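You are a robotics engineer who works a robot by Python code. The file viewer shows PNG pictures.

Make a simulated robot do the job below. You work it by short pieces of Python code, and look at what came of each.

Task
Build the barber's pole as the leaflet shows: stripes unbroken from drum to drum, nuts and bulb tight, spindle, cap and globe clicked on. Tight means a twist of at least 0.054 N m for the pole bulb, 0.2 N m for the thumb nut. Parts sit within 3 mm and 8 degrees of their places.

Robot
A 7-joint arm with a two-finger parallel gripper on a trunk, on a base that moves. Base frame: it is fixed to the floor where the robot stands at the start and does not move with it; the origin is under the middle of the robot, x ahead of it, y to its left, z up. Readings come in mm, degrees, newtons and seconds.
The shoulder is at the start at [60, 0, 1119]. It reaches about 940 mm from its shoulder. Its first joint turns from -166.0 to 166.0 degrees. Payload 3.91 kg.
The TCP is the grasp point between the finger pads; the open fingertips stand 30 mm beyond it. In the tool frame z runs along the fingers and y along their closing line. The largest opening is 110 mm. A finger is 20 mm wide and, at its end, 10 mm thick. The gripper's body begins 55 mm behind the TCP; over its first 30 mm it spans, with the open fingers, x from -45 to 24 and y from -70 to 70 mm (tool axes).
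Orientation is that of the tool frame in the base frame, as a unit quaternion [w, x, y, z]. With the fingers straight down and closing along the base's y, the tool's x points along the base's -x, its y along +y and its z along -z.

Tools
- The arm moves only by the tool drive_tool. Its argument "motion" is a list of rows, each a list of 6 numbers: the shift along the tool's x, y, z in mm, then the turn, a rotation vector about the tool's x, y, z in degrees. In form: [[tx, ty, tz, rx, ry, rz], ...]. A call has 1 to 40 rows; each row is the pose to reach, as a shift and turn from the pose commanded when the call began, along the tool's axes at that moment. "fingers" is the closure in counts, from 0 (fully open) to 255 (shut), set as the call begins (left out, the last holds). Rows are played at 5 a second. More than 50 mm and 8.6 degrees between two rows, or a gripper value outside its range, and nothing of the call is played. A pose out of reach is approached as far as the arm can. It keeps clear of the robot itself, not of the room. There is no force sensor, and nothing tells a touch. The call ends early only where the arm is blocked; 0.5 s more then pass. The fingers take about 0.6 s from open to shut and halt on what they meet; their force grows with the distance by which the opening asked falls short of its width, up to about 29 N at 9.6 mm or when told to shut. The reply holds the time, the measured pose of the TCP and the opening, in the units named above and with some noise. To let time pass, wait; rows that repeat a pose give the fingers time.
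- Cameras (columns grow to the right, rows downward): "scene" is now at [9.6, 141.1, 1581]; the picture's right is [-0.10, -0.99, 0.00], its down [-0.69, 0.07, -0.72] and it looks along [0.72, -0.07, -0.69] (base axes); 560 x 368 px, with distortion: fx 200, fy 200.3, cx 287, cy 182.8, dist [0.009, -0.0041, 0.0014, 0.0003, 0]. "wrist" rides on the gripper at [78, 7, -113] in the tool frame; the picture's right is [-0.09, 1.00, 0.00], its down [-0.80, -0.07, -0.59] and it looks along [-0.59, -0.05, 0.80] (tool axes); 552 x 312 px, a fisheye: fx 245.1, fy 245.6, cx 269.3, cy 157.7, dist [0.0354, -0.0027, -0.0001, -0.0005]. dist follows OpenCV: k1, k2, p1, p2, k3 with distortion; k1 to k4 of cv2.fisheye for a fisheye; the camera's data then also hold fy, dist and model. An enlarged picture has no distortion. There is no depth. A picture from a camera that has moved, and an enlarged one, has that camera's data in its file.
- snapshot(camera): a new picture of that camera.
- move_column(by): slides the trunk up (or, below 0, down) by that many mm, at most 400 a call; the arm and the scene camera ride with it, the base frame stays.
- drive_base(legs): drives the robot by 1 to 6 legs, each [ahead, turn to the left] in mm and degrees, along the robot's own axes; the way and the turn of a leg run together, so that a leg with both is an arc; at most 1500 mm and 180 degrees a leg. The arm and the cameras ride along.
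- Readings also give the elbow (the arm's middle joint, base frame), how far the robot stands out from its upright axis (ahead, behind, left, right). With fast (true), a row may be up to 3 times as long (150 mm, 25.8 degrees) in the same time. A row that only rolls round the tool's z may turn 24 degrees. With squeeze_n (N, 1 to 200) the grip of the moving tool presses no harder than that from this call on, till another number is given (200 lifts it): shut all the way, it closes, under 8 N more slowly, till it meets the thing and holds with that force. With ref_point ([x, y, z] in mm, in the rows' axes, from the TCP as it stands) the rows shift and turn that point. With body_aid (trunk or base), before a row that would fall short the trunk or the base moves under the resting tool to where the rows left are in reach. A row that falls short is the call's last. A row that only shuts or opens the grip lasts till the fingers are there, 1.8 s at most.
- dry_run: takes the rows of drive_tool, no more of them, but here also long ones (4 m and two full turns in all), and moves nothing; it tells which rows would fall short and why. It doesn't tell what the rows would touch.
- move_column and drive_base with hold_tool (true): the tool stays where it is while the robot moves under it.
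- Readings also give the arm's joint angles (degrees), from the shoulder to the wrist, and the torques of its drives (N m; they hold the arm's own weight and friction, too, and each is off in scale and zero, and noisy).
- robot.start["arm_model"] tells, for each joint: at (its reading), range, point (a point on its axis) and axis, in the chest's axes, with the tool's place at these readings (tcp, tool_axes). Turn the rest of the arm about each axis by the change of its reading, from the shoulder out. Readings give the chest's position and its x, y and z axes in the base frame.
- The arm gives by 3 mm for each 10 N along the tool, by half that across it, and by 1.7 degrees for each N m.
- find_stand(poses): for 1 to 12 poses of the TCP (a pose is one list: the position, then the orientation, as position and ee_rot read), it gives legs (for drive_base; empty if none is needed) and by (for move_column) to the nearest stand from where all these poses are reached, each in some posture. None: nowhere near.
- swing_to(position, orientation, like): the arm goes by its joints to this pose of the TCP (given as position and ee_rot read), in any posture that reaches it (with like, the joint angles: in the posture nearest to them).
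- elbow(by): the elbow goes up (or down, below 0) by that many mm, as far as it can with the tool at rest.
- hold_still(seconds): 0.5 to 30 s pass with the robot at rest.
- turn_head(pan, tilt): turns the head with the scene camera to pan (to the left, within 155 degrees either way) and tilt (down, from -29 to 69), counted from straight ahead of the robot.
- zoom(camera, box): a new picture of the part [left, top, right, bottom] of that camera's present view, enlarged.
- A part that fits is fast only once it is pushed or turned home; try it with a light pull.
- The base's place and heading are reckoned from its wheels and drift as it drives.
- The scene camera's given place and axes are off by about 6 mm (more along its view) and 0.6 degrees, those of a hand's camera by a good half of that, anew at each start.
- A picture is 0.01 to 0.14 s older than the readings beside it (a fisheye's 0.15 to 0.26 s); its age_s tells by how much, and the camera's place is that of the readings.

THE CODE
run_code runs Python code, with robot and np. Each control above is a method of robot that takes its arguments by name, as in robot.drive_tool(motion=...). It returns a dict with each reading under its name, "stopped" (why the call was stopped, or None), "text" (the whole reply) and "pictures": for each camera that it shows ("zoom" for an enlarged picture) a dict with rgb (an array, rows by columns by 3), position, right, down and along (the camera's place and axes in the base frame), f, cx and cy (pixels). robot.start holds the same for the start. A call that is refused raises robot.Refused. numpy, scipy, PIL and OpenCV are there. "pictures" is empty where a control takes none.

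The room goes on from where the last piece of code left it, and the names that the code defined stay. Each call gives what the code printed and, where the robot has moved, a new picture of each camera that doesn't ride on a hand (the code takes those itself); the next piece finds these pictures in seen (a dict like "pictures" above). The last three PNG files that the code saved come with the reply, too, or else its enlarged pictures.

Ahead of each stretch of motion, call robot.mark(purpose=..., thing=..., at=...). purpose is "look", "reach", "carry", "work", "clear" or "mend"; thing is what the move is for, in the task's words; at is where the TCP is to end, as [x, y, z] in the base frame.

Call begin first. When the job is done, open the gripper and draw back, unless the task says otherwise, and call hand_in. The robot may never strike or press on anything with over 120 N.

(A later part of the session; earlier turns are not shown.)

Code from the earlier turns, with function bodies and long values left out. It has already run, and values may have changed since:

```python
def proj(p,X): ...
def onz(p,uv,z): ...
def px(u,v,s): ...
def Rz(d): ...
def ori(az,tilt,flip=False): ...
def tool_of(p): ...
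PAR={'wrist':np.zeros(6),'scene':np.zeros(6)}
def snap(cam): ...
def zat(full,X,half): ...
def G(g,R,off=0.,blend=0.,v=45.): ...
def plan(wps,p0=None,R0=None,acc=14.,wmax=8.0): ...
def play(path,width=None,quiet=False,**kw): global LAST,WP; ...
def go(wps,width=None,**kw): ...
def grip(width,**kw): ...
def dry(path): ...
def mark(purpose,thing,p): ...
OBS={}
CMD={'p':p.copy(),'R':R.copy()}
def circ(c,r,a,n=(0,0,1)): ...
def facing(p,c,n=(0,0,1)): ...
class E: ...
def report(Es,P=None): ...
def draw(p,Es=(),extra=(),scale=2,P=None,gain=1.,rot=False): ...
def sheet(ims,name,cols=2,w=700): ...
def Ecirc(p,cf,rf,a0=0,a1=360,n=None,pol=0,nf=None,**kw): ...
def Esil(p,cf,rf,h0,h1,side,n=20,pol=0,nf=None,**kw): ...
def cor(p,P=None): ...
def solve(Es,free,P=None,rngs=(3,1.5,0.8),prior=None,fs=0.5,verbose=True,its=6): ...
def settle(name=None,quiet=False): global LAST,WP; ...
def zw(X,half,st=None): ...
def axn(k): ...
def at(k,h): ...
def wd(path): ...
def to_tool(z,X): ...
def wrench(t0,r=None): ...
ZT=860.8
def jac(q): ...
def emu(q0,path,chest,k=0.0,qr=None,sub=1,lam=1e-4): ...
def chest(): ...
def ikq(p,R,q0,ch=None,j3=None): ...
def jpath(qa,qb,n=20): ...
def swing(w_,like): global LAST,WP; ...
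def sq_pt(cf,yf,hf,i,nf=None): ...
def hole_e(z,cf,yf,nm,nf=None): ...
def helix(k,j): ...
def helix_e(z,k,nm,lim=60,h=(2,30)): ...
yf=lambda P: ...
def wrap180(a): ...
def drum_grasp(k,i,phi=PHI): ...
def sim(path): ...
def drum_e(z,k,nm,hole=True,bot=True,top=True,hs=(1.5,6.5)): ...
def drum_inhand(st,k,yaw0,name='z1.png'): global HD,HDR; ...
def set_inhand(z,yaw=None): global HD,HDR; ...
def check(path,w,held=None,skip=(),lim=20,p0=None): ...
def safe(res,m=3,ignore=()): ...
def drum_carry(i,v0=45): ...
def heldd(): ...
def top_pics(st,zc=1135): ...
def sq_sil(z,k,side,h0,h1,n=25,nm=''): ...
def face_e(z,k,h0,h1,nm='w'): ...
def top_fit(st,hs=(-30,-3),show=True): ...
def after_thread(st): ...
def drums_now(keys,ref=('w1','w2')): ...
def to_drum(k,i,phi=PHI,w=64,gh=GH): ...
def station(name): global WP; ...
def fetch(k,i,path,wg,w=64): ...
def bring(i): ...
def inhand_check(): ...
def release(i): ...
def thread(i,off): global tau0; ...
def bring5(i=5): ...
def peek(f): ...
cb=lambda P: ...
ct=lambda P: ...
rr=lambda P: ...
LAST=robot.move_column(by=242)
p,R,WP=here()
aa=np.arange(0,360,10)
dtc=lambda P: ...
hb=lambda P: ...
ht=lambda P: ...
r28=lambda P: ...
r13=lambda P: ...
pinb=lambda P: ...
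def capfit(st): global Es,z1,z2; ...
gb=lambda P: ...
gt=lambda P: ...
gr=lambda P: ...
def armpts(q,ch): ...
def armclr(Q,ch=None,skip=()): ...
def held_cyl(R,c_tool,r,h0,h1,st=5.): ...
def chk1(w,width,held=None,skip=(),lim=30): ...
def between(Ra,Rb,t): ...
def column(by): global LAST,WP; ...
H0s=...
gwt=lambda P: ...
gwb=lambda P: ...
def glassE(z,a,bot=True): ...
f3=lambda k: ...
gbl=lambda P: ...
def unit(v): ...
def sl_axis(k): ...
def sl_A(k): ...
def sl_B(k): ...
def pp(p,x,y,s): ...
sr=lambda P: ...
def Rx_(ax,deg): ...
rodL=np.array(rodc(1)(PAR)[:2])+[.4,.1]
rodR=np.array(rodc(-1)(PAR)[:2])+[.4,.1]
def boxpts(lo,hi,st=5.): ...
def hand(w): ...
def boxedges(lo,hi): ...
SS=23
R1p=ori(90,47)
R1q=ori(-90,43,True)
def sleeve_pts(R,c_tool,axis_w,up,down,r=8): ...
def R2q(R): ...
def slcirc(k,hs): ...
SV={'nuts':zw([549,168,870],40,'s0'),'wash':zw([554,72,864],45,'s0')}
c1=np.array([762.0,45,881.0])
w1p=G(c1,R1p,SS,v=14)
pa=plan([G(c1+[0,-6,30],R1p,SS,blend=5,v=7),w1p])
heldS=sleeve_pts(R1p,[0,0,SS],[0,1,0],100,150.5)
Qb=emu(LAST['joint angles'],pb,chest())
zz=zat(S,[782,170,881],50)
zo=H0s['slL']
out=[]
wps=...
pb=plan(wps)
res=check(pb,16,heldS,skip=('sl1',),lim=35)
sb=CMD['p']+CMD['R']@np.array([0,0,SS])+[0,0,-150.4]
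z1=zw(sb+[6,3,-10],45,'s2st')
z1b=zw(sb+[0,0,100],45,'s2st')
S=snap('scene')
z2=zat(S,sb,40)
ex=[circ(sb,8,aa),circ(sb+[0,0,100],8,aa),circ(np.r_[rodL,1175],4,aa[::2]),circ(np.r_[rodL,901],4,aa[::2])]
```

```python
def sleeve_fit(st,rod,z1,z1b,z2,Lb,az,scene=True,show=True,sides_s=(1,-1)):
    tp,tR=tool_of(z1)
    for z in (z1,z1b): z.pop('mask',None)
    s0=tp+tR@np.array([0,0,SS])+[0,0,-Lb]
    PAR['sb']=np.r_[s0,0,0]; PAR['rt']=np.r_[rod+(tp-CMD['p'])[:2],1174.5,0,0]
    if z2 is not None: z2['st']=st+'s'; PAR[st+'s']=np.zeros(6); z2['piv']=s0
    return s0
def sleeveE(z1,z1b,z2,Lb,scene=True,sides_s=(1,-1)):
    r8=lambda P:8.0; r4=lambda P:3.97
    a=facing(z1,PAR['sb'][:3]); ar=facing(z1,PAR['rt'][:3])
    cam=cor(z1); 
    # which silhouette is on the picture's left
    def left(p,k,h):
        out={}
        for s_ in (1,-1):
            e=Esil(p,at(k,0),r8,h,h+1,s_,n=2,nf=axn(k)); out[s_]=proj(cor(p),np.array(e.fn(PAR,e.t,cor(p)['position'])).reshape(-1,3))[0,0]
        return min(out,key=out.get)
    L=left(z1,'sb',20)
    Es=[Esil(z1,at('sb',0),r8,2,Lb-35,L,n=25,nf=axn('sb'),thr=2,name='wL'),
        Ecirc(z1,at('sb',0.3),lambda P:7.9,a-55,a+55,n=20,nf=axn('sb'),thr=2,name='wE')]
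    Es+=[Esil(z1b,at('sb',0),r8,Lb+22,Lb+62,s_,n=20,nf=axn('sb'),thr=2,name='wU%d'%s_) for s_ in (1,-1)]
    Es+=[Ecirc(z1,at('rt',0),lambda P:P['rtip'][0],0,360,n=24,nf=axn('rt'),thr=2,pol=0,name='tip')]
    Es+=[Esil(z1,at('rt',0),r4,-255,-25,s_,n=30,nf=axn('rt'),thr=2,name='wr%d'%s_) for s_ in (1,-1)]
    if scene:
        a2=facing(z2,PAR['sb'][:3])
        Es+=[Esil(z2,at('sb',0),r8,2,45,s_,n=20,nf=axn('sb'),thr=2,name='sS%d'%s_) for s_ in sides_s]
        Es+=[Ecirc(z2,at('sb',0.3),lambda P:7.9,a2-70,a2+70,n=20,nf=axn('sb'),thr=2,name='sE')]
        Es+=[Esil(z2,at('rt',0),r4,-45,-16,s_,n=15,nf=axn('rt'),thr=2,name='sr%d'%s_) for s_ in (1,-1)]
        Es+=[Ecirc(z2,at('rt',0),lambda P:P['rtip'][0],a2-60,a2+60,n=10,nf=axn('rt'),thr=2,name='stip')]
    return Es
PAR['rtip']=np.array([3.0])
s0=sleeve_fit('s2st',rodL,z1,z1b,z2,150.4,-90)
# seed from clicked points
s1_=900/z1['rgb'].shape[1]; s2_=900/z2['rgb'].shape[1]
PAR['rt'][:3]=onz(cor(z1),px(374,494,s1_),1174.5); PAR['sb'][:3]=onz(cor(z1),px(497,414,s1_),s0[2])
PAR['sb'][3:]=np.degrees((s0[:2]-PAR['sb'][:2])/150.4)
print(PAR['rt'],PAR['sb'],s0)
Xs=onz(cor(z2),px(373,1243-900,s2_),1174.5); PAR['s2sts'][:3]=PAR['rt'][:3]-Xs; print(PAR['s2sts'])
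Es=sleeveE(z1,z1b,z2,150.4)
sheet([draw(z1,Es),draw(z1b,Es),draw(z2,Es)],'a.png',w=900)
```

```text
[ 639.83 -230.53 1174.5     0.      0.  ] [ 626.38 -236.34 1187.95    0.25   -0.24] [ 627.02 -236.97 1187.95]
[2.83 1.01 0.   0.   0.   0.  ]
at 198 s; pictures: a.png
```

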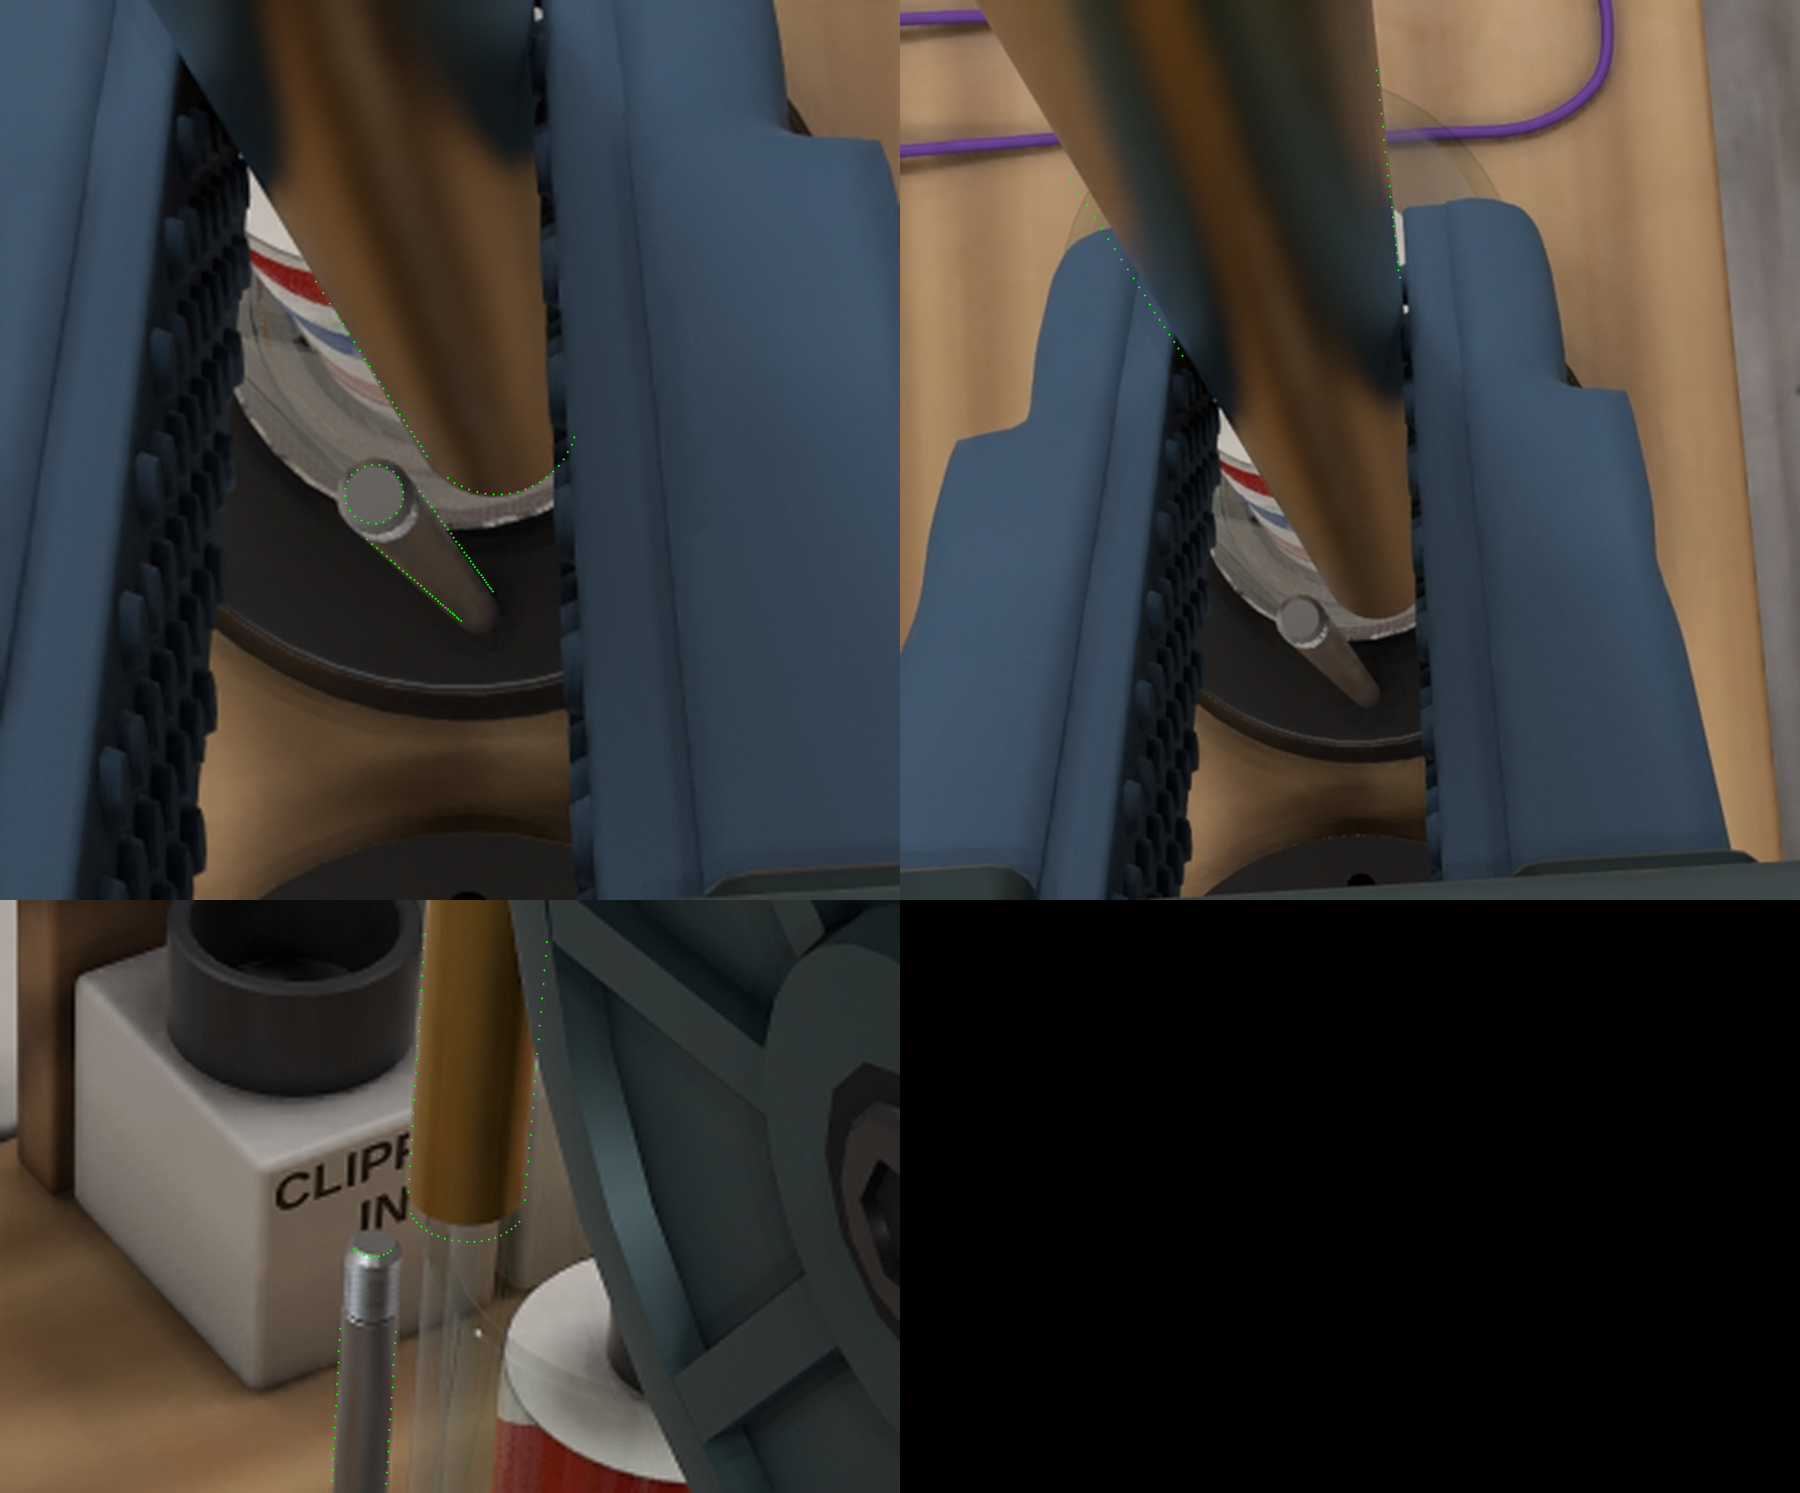

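```python
def sleeveE(z1,z1b,z2,Lb,scene=True,hs={1:45,-1:45}):
    r8=lambda P:8.0; r4=lambda P:3.97
    a=facing(z1,PAR['sb'][:3])
    def left(p,k,h):
        out={}
        for s_ in (1,-1):
            e=Esil(p,at(k,0),r8,h,h+1,s_,n=2,nf=axn(k)); out[s_]=proj(cor(p),np.array(e.fn(PAR,e.t,cor(p)['position'])).reshape(-1,3))[0,0]
        return min(out,key=out.get)
    L=left(z1,'sb',20)
    Es=[Esil(z1,at('sb',0),r8,2,Lb-15,L,n=25,nf=axn('sb'),thr=2,name='wL'),
        Ecirc(z1,at('sb',0.3),lambda P:7.9,*( (a-60,a+25) if L==-1 else (a-25,a+60)),n=20,nf=axn('sb'),thr=2,name='wE')]
    Es+=[Esil(z1b,at('sb',0),r8,Lb+(60 if s_==L else 45),Lb+76,s_,n=20,nf=axn('sb'),thr=2,name='wU%d'%s_) for s_ in (1,-1)]
    Es+=[Ecirc(z1,at('rt',0),lambda P:P['rtip'][0],0,360,n=24,nf=axn('rt'),thr=2,pol=0,name='tip')]
    Es+=[Esil(z1,at('rt',0),r4,-255,-25,s_,n=30,nf=axn('rt'),thr=2,name='wr%d'%s_) for s_ in (1,-1)]
    if scene:
        a2=facing(z2,PAR['sb'][:3]); L2=left(z2,'sb',10)
        Es+=[Esil(z2,at('sb',0),r8,2,hs[1 if s_==L2 else -1],s_,n=20,nf=axn('sb'),thr=2,name='sS%d'%s_) for s_ in (1,-1)]
        Es+=[Ecirc(z2,at('sb',0.3),lambda P:7.9,a2-70,a2+70,n=20,nf=axn('sb'),thr=2,name='sE')]
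        Es+=[Esil(z2,at('rt',0),r4,-45,-16,s_,n=15,nf=axn('rt'),thr=2,name='sr%d'%s_) for s_ in (1,-1)]
        Es+=[Ecirc(z2,at('rt',0),lambda P:P['rtip'][0],a2+120,a2+240,n=10,nf=axn('rt'),thr=2,name='stip')]
    return Es
PAR['rt'][:3]=onz(cor(z1),px(374,494,s1_),1171.8)
Xs=onz(cor(z2),px(373,1243-900,s2_),1171.8); PAR['s2sts'][:3]=PAR['rt'][:3]-Xs
PAR['sb'][3:]=[0.05,-0.5]
Es=sleeveE(z1,z1b,z2,150.4,hs={1:45,-1:20})
solve(Es,[('sb',[0,1,3,4]),'rt',('s2sts',[0,1])],rngs=(5,2.5,1.2,.8)); report(Es)
print('rod tip - sleeve foot',PAR['rt'][:3]-PAR['sb'][:3],'lean sleeve',PAR['sb'][3:],'rod',PAR['rt'][3:],'contact in tool',to_tool(z1,at('sb',150.4)(PAR)))
sheet([draw(z1,Es),draw(z1b,Es),draw(z2,Es)],'a.png',w=900)
```

```text
sb [ 626.38 -235.48 1187.95    0.23   -0.72] sd [0.04 0.06 0.01 0.02]
rt [ 640.07 -230.72 1171.28   -0.     -0.23] sd [0.03 0.03 0.1  0.04 0.05]
s2sts [-0.37  3.38  0.    0.    0.    0.  ] sd [0.06 0.06]
n 246 med|r| 0.181
wL 25 mean -0.02 mad 0.09 | wE 11 mean 2.63 mad 2.63 | wU1 14 mean 0.04 mad 0.15 | wU-1 20 mean 0.02 mad 0.04 | tip 16 mean 0.04 mad 0.08 | wr1 30 mean -0.01 mad 0.10 | wr-1 30 mean -0.10 mad 0.15 | sS1 20 mean 0.21 mad 0.25 | sS-1 20 mean 0.01 mad 0.83 | sE 20 mean -0.05 mad 0.41 | sr1 15 mean -0.18 mad 0.63 | sr-1 15 mean 0.03 mad 0.57 | stip 10 mean -0.01 mad 0.18 | 
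rod tip - sleeve foot [ 13.69   4.76 -16.68] lean sleeve [ 0.23 -0.72] rod [-0.   -0.23] contact in tool [ 0.29  0.06 23.29]
at 198 s; pictures: a.png
```

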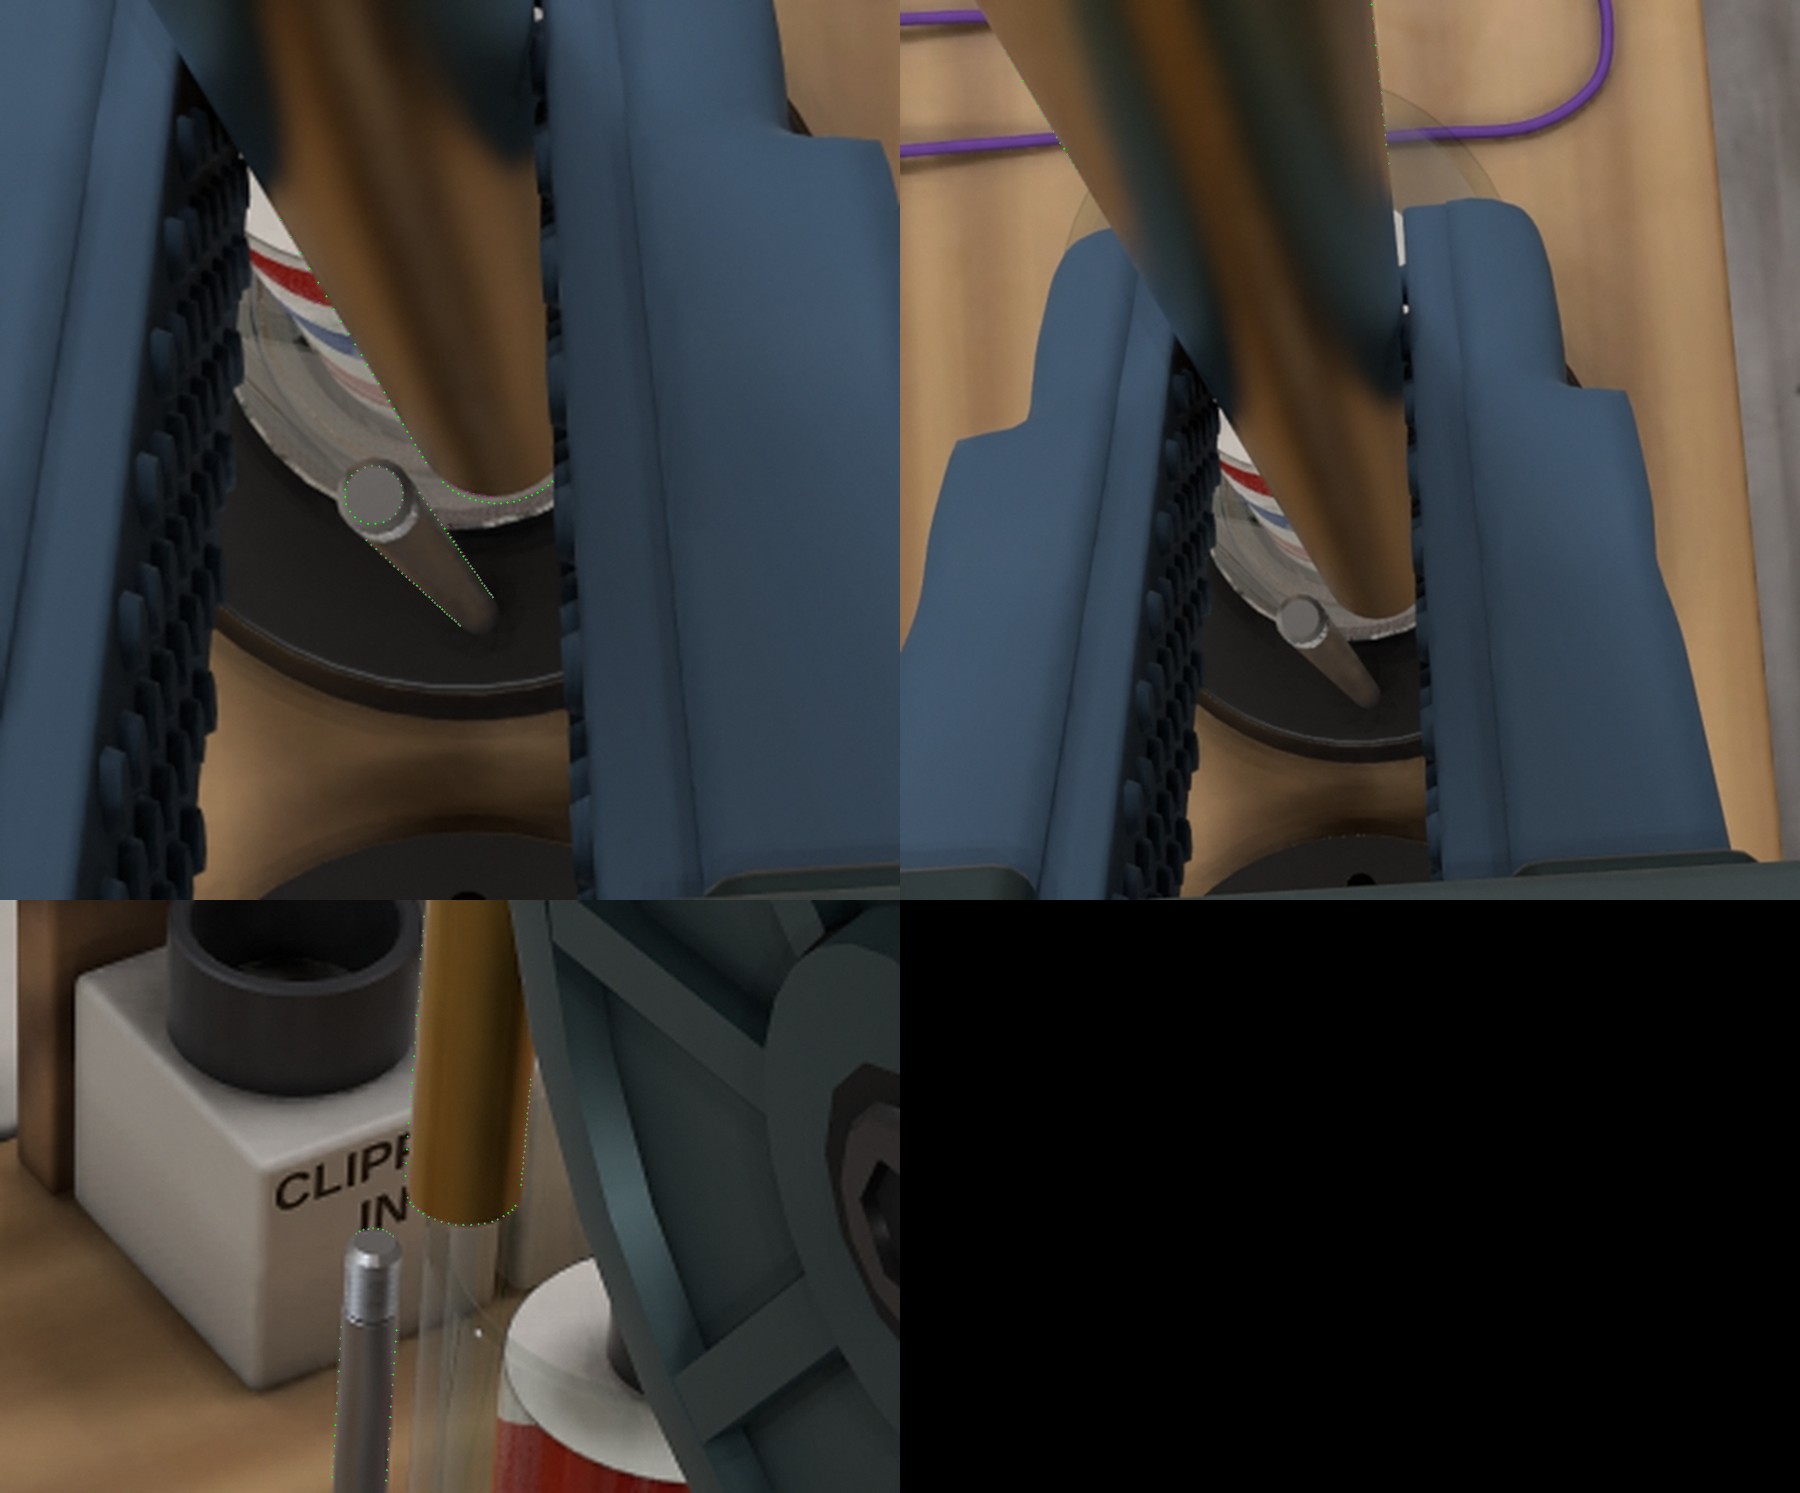

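```python
PAR['r8']=np.array([7.9])
def sleeveE(z1,z1b,z2,Lb,scene=True,hs={1:45,-1:45},wl=15):
    r8=lambda P:P['r8'][0]; r4=lambda P:3.97
    a=facing(z1,PAR['sb'][:3])
    def left(p,k,h):
        out={}
        for s_ in (1,-1):
            e=Esil(p,at(k,0),r8,h,h+1,s_,n=2,nf=axn(k)); out[s_]=proj(cor(p),np.array(e.fn(PAR,e.t,cor(p)['position'])).reshape(-1,3))[0,0]
        return min(out,key=out.get)
    L=left(z1,'sb',20)
    Es=[Esil(z1,at('sb',0),r8,2,Lb-wl,L,n=25,nf=axn('sb'),thr=2,name='wL'),
        Ecirc(z1,at('sb',0.7),r8,*( (a-75,a+22) if L==-1 else (a-22,a+75)),n=36,nf=axn('sb'),thr=1.5,pol=0,name='wE')]
    Es+=[Esil(z1b,at('sb',0),r8,Lb+(60 if s_==L else 45),Lb+76,s_,n=20,nf=axn('sb'),thr=2,name='wU%d'%s_) for s_ in (1,-1)]
    Es+=[Ecirc(z1,at('rt',0),lambda P:P['rtip'][0],0,360,n=24,nf=axn('rt'),thr=2,pol=0,name='tip')]
    Es+=[Esil(z1,at('rt',0),r4,-255,-25,s_,n=30,nf=axn('rt'),thr=2,name='wr%d'%s_) for s_ in (1,-1)]
    if scene:
        a2=facing(z2,PAR['sb'][:3]); L2=left(z2,'sb',10)
        Es+=[Esil(z2,at('sb',0),r8,2,hs[1 if s_==L2 else -1],s_,n=20,nf=axn('sb'),thr=2,name='sS%d'%s_) for s_ in (1,-1)]
        Es+=[Ecirc(z2,at('sb',0.7),r8,a2-70,a2+70,n=20,nf=axn('sb'),thr=2,name='sE')]
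        Es+=[Esil(z2,at('rt',0),r4,-45,-16,s_,n=15,nf=axn('rt'),thr=2,name='sr%d'%s_) for s_ in (1,-1)]
        Es+=[Ecirc(z2,at('rt',0),lambda P:P['rtip'][0],a2+120,a2+240,n=10,nf=axn('rt'),thr=2,name='stip')]
    return Es
PAR['sb'][:2]=[626.6,-236.15]; PAR['sb'][3:]=[.15,-.45]
Es=sleeveE(z1,z1b,z2,150.4,hs={1:45,-1:20}); Es[1].pol=1
solve(Es,[('sb',[0,1,3,4]),'rt',('s2sts',[0,1]),'r8'],rngs=(1.5,1.2,.8)); report(Es)
print('rod tip - sleeve foot',PAR['rt'][:3]-PAR['sb'][:3],'lean sleeve',PAR['sb'][3:],'rod',PAR['rt'][3:],'contact in tool',to_tool(z1,at('sb',150.4)(PAR)))
im=draw(z1,Es,scale=4,gain=1.5); im2=draw(z2,Es,scale=4,gain=1.3)
sheet([im.crop((650,850,1500,1700)),im2.crop((700,400,1550,1250))],'a.png',w=850)
```

```text
sb [ 626.88 -236.04 1187.95    0.02   -0.31] sd [0.02 0.03 0.01 0.02]
rt [ 640.   -230.62 1172.39   -0.02   -0.19] sd [0.03 0.03 0.09 0.04 0.05]
s2sts [0.7  2.68 0.   0.   0.   0.  ] sd [0.06 0.04]
r8 [7.78] sd [0.02]
n 270 med|r| 0.146
wL 25 mean -0.10 mad 0.12 | wE 36 mean 0.10 mad 0.19 | wU1 16 mean 0.01 mad 0.09 | wU-1 20 mean 0.05 mad 0.06 | tip 15 mean 0.07 mad 0.10 | wr1 30 mean -0.02 mad 0.13 | wr-1 30 mean -0.10 mad 0.11 | sS1 20 mean 0.12 mad 0.23 | sS-1 19 mean -1.29 mad 1.39 | sE 19 mean 0.03 mad 0.13 | sr1 15 mean -0.16 mad 0.58 | sr-1 15 mean 0.08 mad 0.55 | stip 10 mean -0.03 mad 0.22 | 
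rod tip - sleeve foot [ 13.12   5.42 -15.56] lean sleeve [ 0.02 -0.31] rod [-0.02 -0.19] contact in tool [-0.09  0.09 22.92]
at 198 s; pictures: a.png
```

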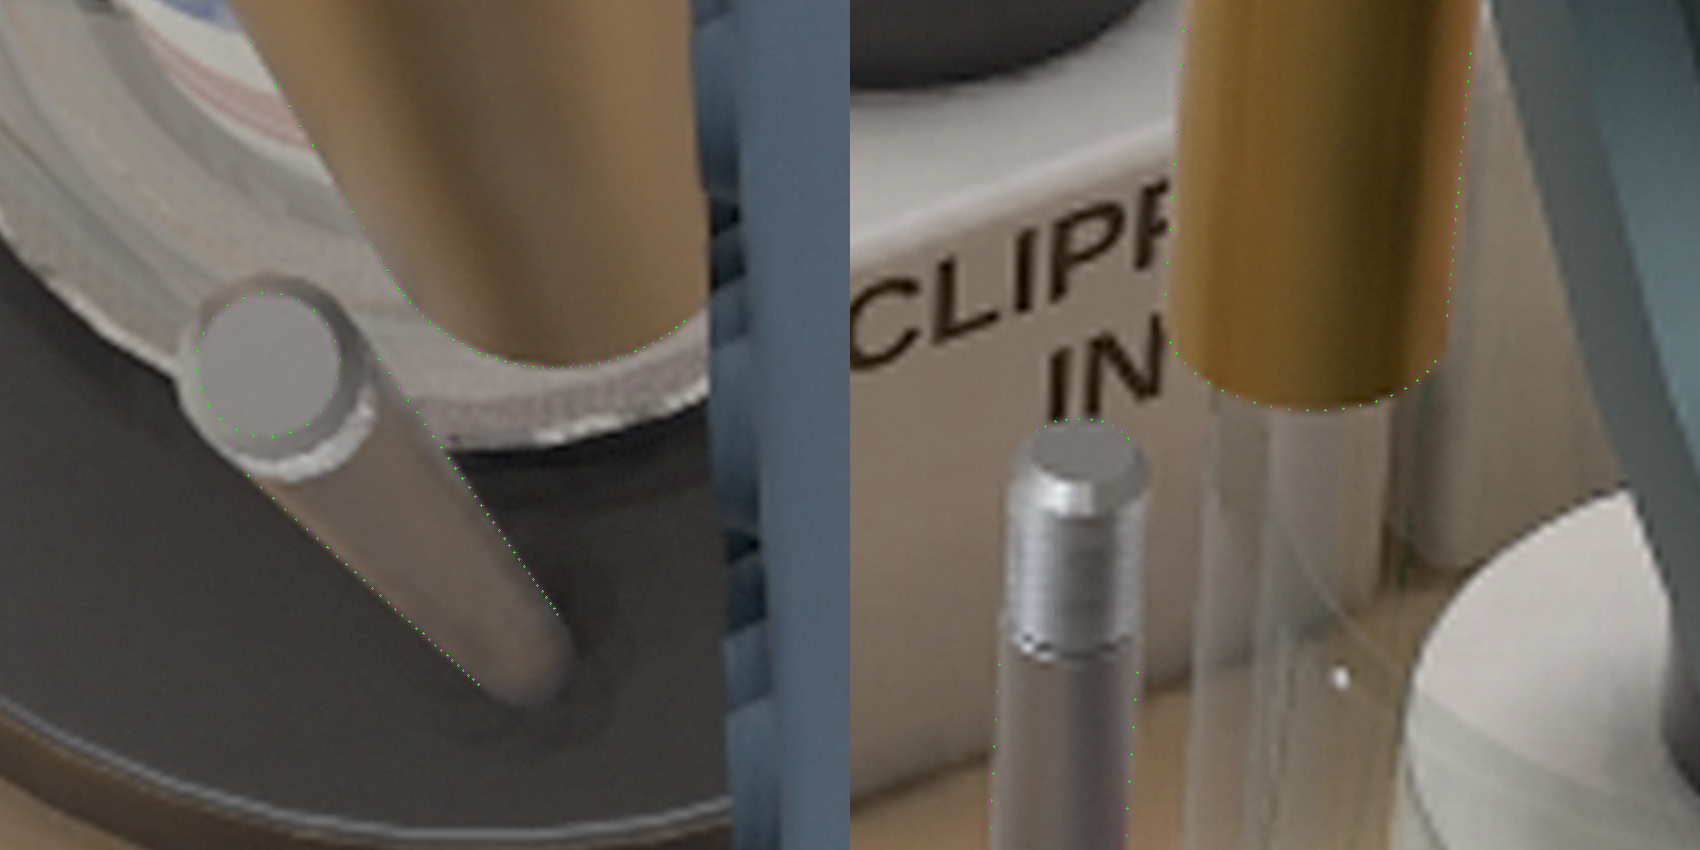

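```python
tauS=np.array(LAST['joint torques']); ps=CMD['p'].copy(); off=np.array([13.15,5.4,0])
go([G(ps+off+[0,0,-8],CMD['R'],0,blend=3,v=8),G(ps+off+[0,0,-24],CMD['R'],0,v=5)])
print(wrench(tauS))
station('s3st')
z1=zw(np.r_[rodL,1170],45,'s3st'); S=snap('scene'); z2=zat(S,np.r_[rodL,1172],40)
sheet([draw(z1),draw(z2)],'a.png',w=900)
```

```text
t 199.0 rows 6 tcp [ 639.38 -216.   1330.28] azt [89.84 42.82  0.13] err [0.34 0.25 0.06] [ 0.18  0.13 -0.16] grip 15.0 
   q [-48.6, 12.5, -28.6, 91.1, -37.7, 78.0, -85.4] tau [-1.23, -13.94, -0.59, -8.9, -1.05, 0.05, 0.06] trunk 11.0
(array([ 4.45, -0.51, -0.27]), array([ 0.12,  0.61, -0.55]))
at 199 s; pictures: scene, a.png
```

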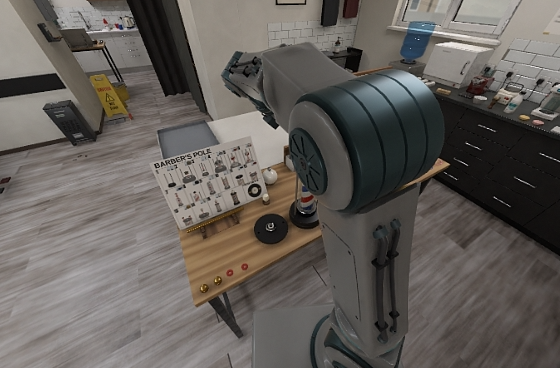

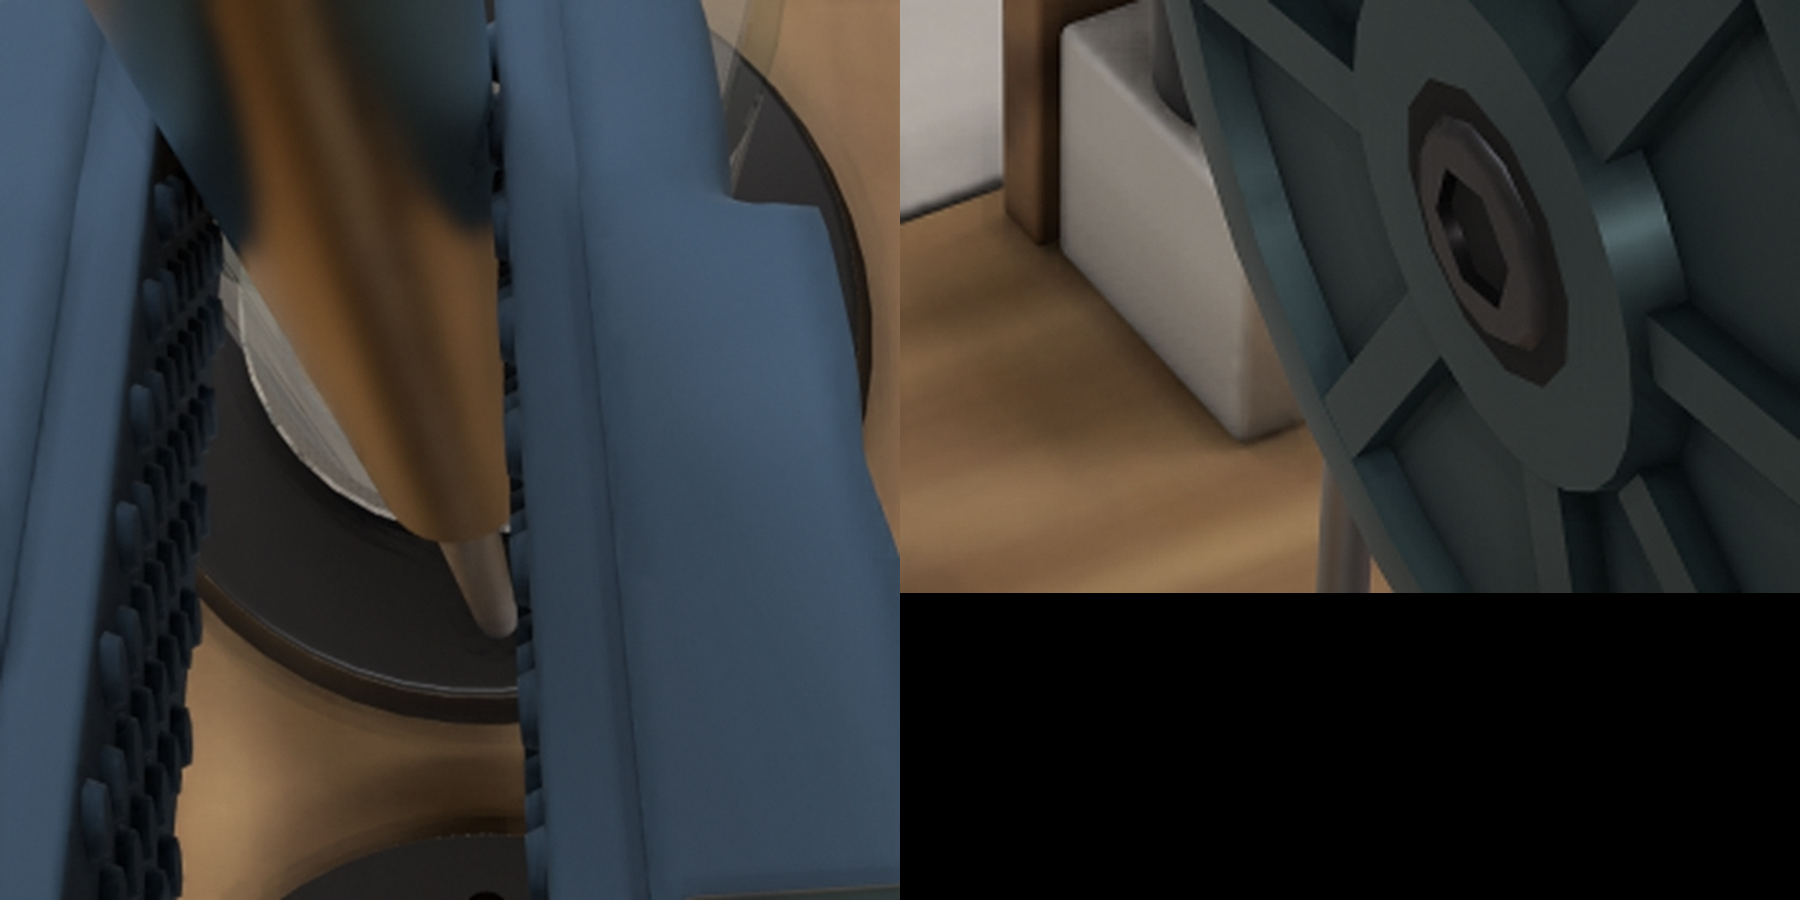

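```python
pe=ps+off+[0,0,-(1187.0-900.8)]
path=plan([G(pe+[0,0,3],CMD['R'],0,v=18)],acc=6); res=check(path,16,skip=('rodL','sl1')); safe(res,4); print(sim(path),armclr(emu(LAST['joint angles'],path,chest())))
play(path)
station('s4st'); tau4=np.array(LAST['joint torques'])
z1=zw(np.r_[rodL,905],30,'s4st'); S=snap('scene'); z2=zat(S,np.r_[rodL,915],45)
sheet([draw(z1),draw(z2,[],[circ(np.r_[rodL,900.8],8,aa)])],'a.png',w=900)
```

```text
rows 17 clear: fing-glass 6.1@16, fing-stack 18.5@16
q [-48.  31. -29. 114. -42.  46. -60.] dq 2 margin 33 [((99, 16), 'rodL'), ((127, 16), 'glass'), ((148, 16), 'stack')]
t 202.7 rows 17 tcp [ 639.08 -216.06 1071.29] azt [89.85 42.85  0.16] err [0.05 0.19 0.27] [ 0.15  0.16 -0.15] grip 15.0 
   q [-48.0, 31.2, -28.8, 113.1, -41.4, 46.0, -60.3] tau [0.24, -16.86, -3.13, -6.43, -0.7, 0.75, 0.16] trunk 11.0
at 203 s; pictures: scene, a.png
```

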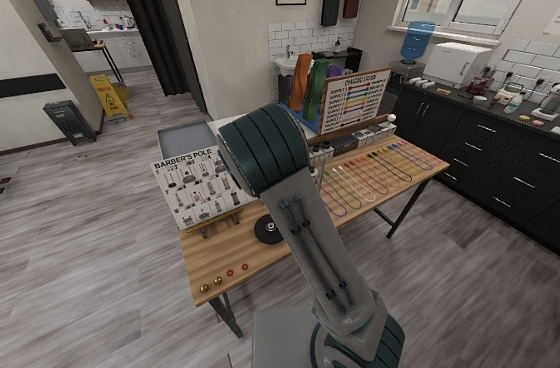

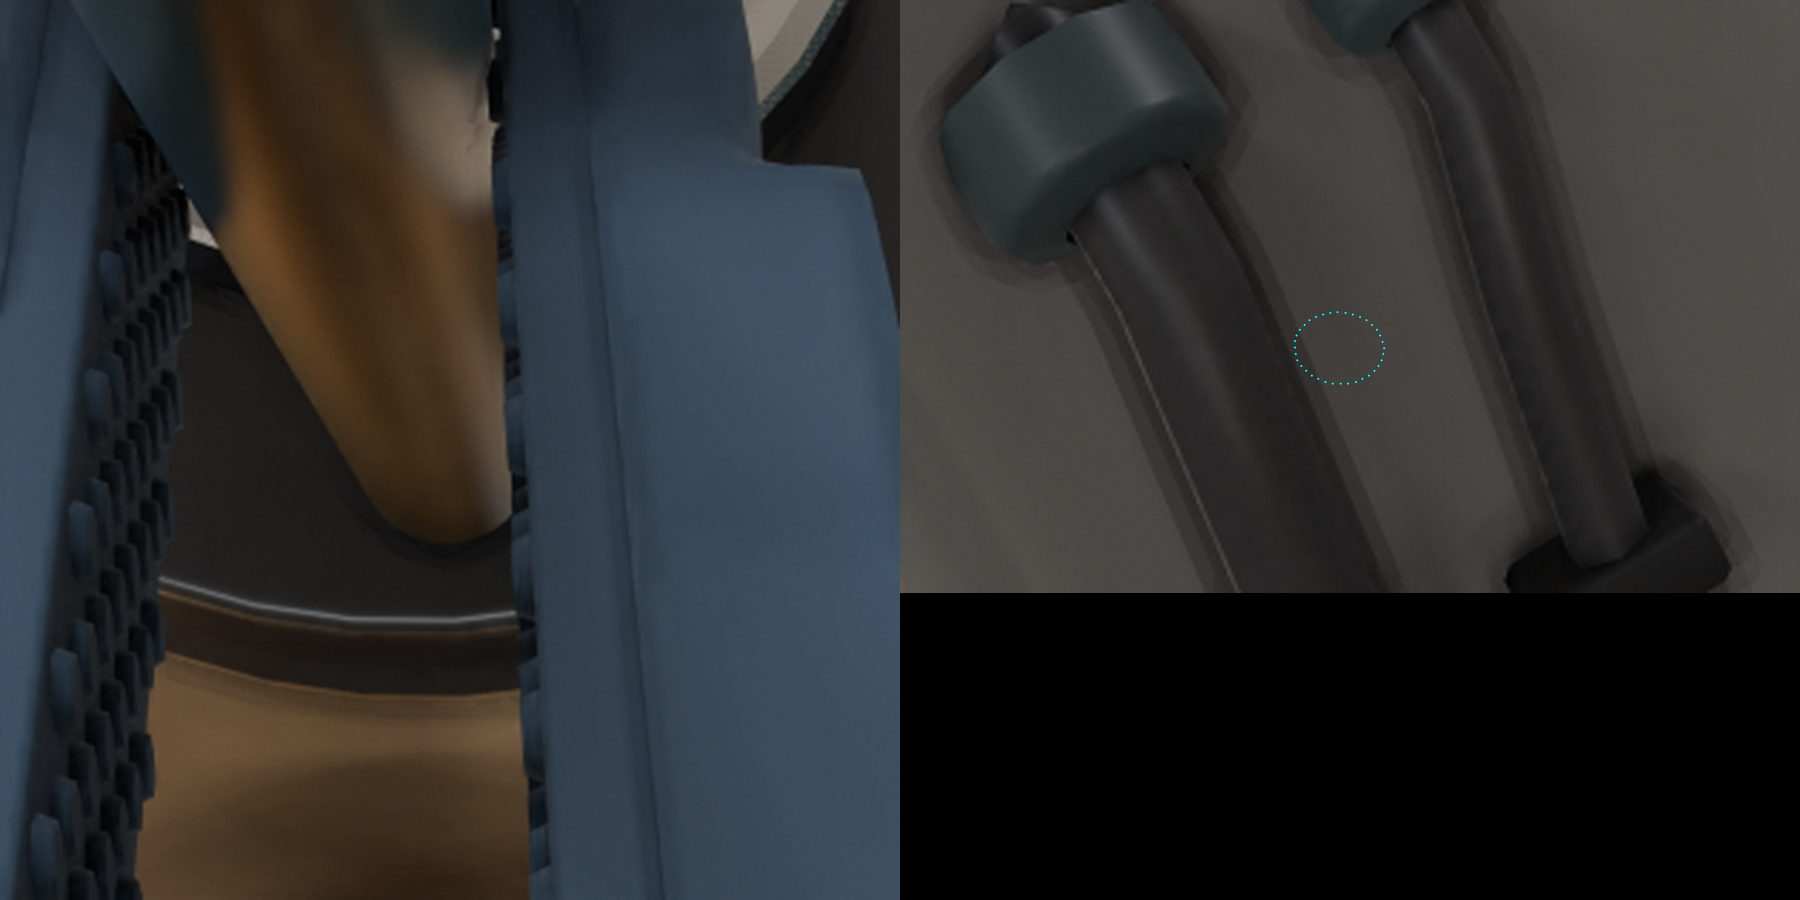

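```python
go([G(pe+[0,0,-2.5],CMD['R'],0,v=3)]); print(wrench(tau4))
station('s5st')
z1=zw(np.r_[rodL,1150],30,'s5st'); 
sheet([draw(WP,[],[circ(np.r_[rodL,1150.8],8,aa)],scale=3)],'a.png',cols=1,w=1400)
```

```text
t 203.6 rows 2 tcp [ 638.95 -214.92 1066.9 ] azt [89.78 42.87  0.11] err [-0.09  1.33  1.38] [ 0.13  0.11 -0.22] grip 15.0 
   q [-49.3, 32.2, -30.4, 113.2, -40.2, 45.0, -60.7] tau [-0.45, -15.59, -2.35, -6.29, -0.43, 0.37, 0.07] trunk 11.0
(array([-1.43, -0.87,  2.91]), array([-0.02, -0.18,  0.05]))
at 204 s; pictures: scene, a.png
```

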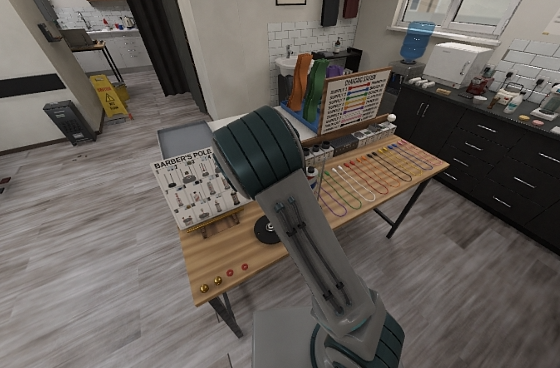

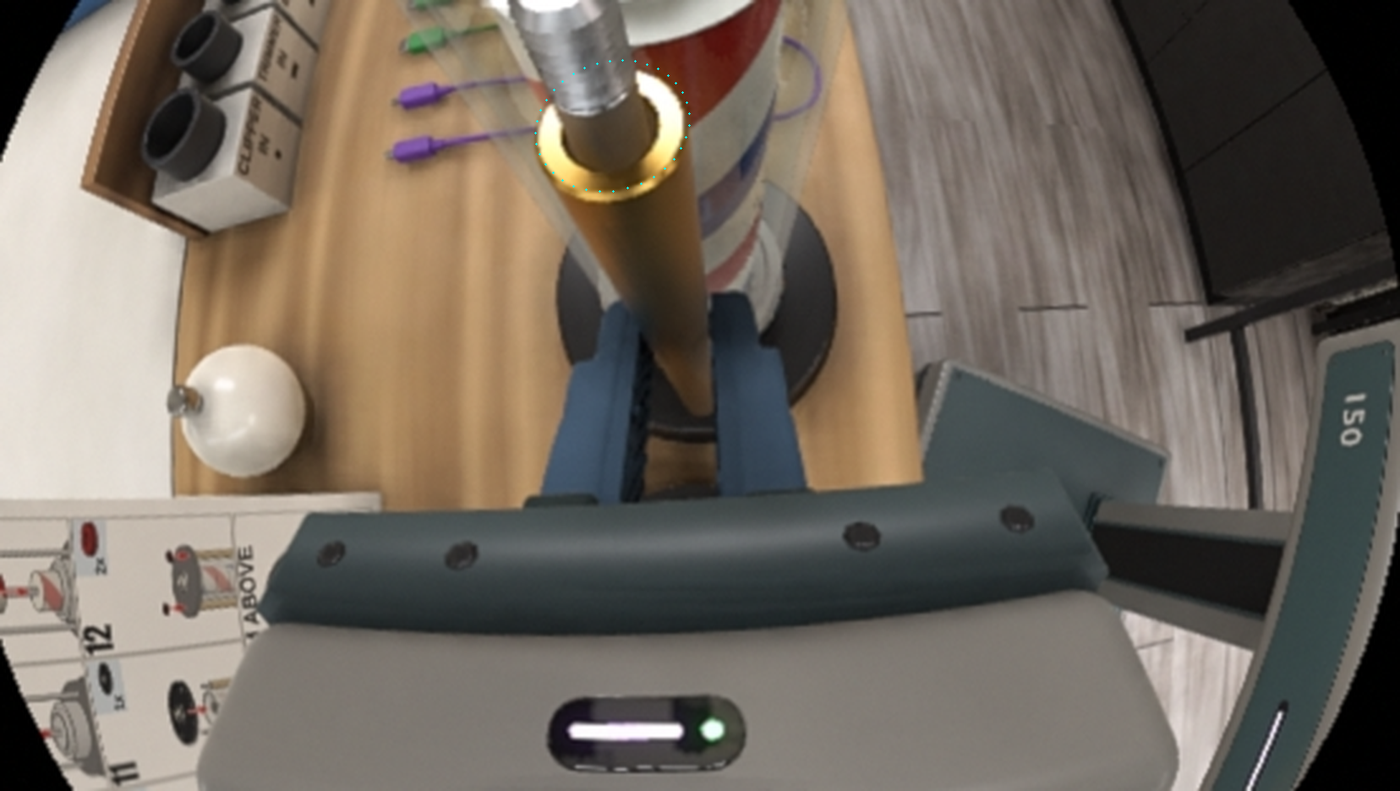

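```python
SV['globe']=zw([920,-250,905],70,'s5st')
OBS.pop('sl1'); OBS['slvL']=('cyl',rodL[0],rodL[1],8,ZT,1150.5)
OBS['sl2']=('box',(796,-52,873),(812,199,889))
c2=np.array([804.,85,881.2]); R2p=Rx_([0,1,0],-7)@ori(-90,47); w2p=G(c2,R2p,SS,v=14); w2pre=G(c2+[-6,8,48],R2p,SS,v=35)
R0=CMD['R']; p0=CMD['p']
Ra=ori(-90,43,True)@Rz(15); Rb=ori(-90,40,True)@Rz(100)
wps=[G(p0+[0,75,40],R0,0,blend=30,v=35),G([690,-20,1085],Rb,0,blend=70),G([775,95,975],between(Rb,R2p,.85),0,blend=30),w2pre]
path=plan(wps,wmax=8.4); res=check(path,28,lim=40)
Q=emu(LAST['joint angles'],path,chest()); print(sim(path),armclr(Q)); print(Q[::4].round(0)); print(wd(path).max())
pa=plan([w2p],p0=w2pre['p'],R0=R2p); Qa=emu(Q[-1],pa,chest()); print(Qa[-1].round(0),armclr(Qa)); check(pa,27,p0=(w2pre['p'],R2p))
Lb2=85+51.5; heldS2=sleeve_pts(R2p,[0,0,SS],[0,-1,0],250-Lb2,Lb2); Rq2=ori(90,43,True)
wps=[G(c2+[-6,0,60],R2p,SS,blend=35,v=30),G([720,-20,1200],between(R2p,Rq2,.42),SS,blend=100),G([610,-250,1365],between(R2p,Rq2,.85),SS,blend=60),G(np.r_[rodR+[13,5],1186+Lb2],Rq2,SS,v=30)]
pb=plan(wps,p0=w2p['p'],R0=R2p); res=check(pb,16,heldS2,skip=('sl2',),p0=(w2p['p'],R2p),lim=35); Qb=emu(Qa[-1],pb,chest()); print(Qb[::3].round(0),armclr(Qb),wd(pb).max())
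pc_=plan([G(np.r_[rodR,900.8+Lb2],Rq2,SS)],p0=pb[-1][0],R0=Rq2); Qc=emu(Qb[-1],pc_,chest()); print(Qc[::2].round(0),armclr(Qc))
```

```text
rows 27 clear: fing-slvL 5.9@0, fing-rodL 9.5@0, fing-glass 16.5@0, fing-sl2 28.5@26, fing-stack 28.8@0, cam-rodL 33.4@0, body-leaflet 36.1@26, fing-leaflet 36.1@26, body-slvL 36.8@0
q [-74.  83. -57.  50.  13.  77. 114.] dq 8 margin 33 [((102, 26), 'leaflet'), ((108, 0), 'rodL'), ((112, 0), 'slvL')]
[[-50.  31. -30. 114. -40.  46. -60.]
 [-60.  30. -30. 109. -34.  57. -45.]
 [-66.  35. -35. 103. -25.  59. -15.]
 [-72.  40. -40.  98. -17.  61.  14.]
 [-76.  50. -46.  90.  -7.  61.  43.]
 [-79.  64. -51.  77.   3.  64.  75.]
 [-76.  79. -56.  57.  12.  74. 107.]]
693.0
[-72.  87. -56.  47.  14.  76. 116.] [((71, 4), 'leaflet'), ((96, 4), 'sl2'), ((116, 4), 'table')]
rows 5 clear: fing-restb 2.3@4, fing-sl2 4.6@4, fing-table 5.5@4, body-leaflet 6.1@4, fing-leaflet 6.5@4, fing-rest2 16.0@4, cam-leaflet 19.3@4
rows 21 clear: held-rest1 -0.2@0, held-rest2 -0.2@0, held-rodL 8.5@13, held-rodR 11.3@20, body-leaflet 12.4@0, fing-restb 13.6@0, fing-table 16.8@0, fing-leaflet 17.2@0, held-restb 19.8@0, held-table 23.0@0, fing-rest2 24.3@0, cam-leaflet 24.8@0, held-slvL 26.0@13, held-leaflet 31.1@0
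[[-72.  86. -56.  48.  14.  76. 116.]
 [-77.  71. -57.  65.  14.  70. 107.]
 [-76.  49. -57.  81.  17.  66.  93.]
 [-70.  31. -57.  85.  20.  73.  80.]
 [-54.  21. -55.  83.  27.  86.  65.]
 [-29.  25. -53.  70.  40. 111.  51.]
 [ 15.  35.   0.  50.  34. 115.  60.]] [((77, 0), 'leaflet'), ((106, 0), 'sl2'), ((126, 0), 'table')] 713.0
[[ 30.  45.  35.  42.  16. 115.  71.]
 [ 33.  44.  35.  54.  15. 108.  65.]
 [ 36.  45.  34.  66.  13.  97.  59.]
 [ 36.  49.  33.  72.  11.  88.  55.]
 [ 36.  53.  31.  75.  10.  83.  52.]] [((87, 9), 'rodR'), ((115, 9), 'glass'), ((138, 9), 'stack')]
at 204 s; pictures: 780_zoom.png
```

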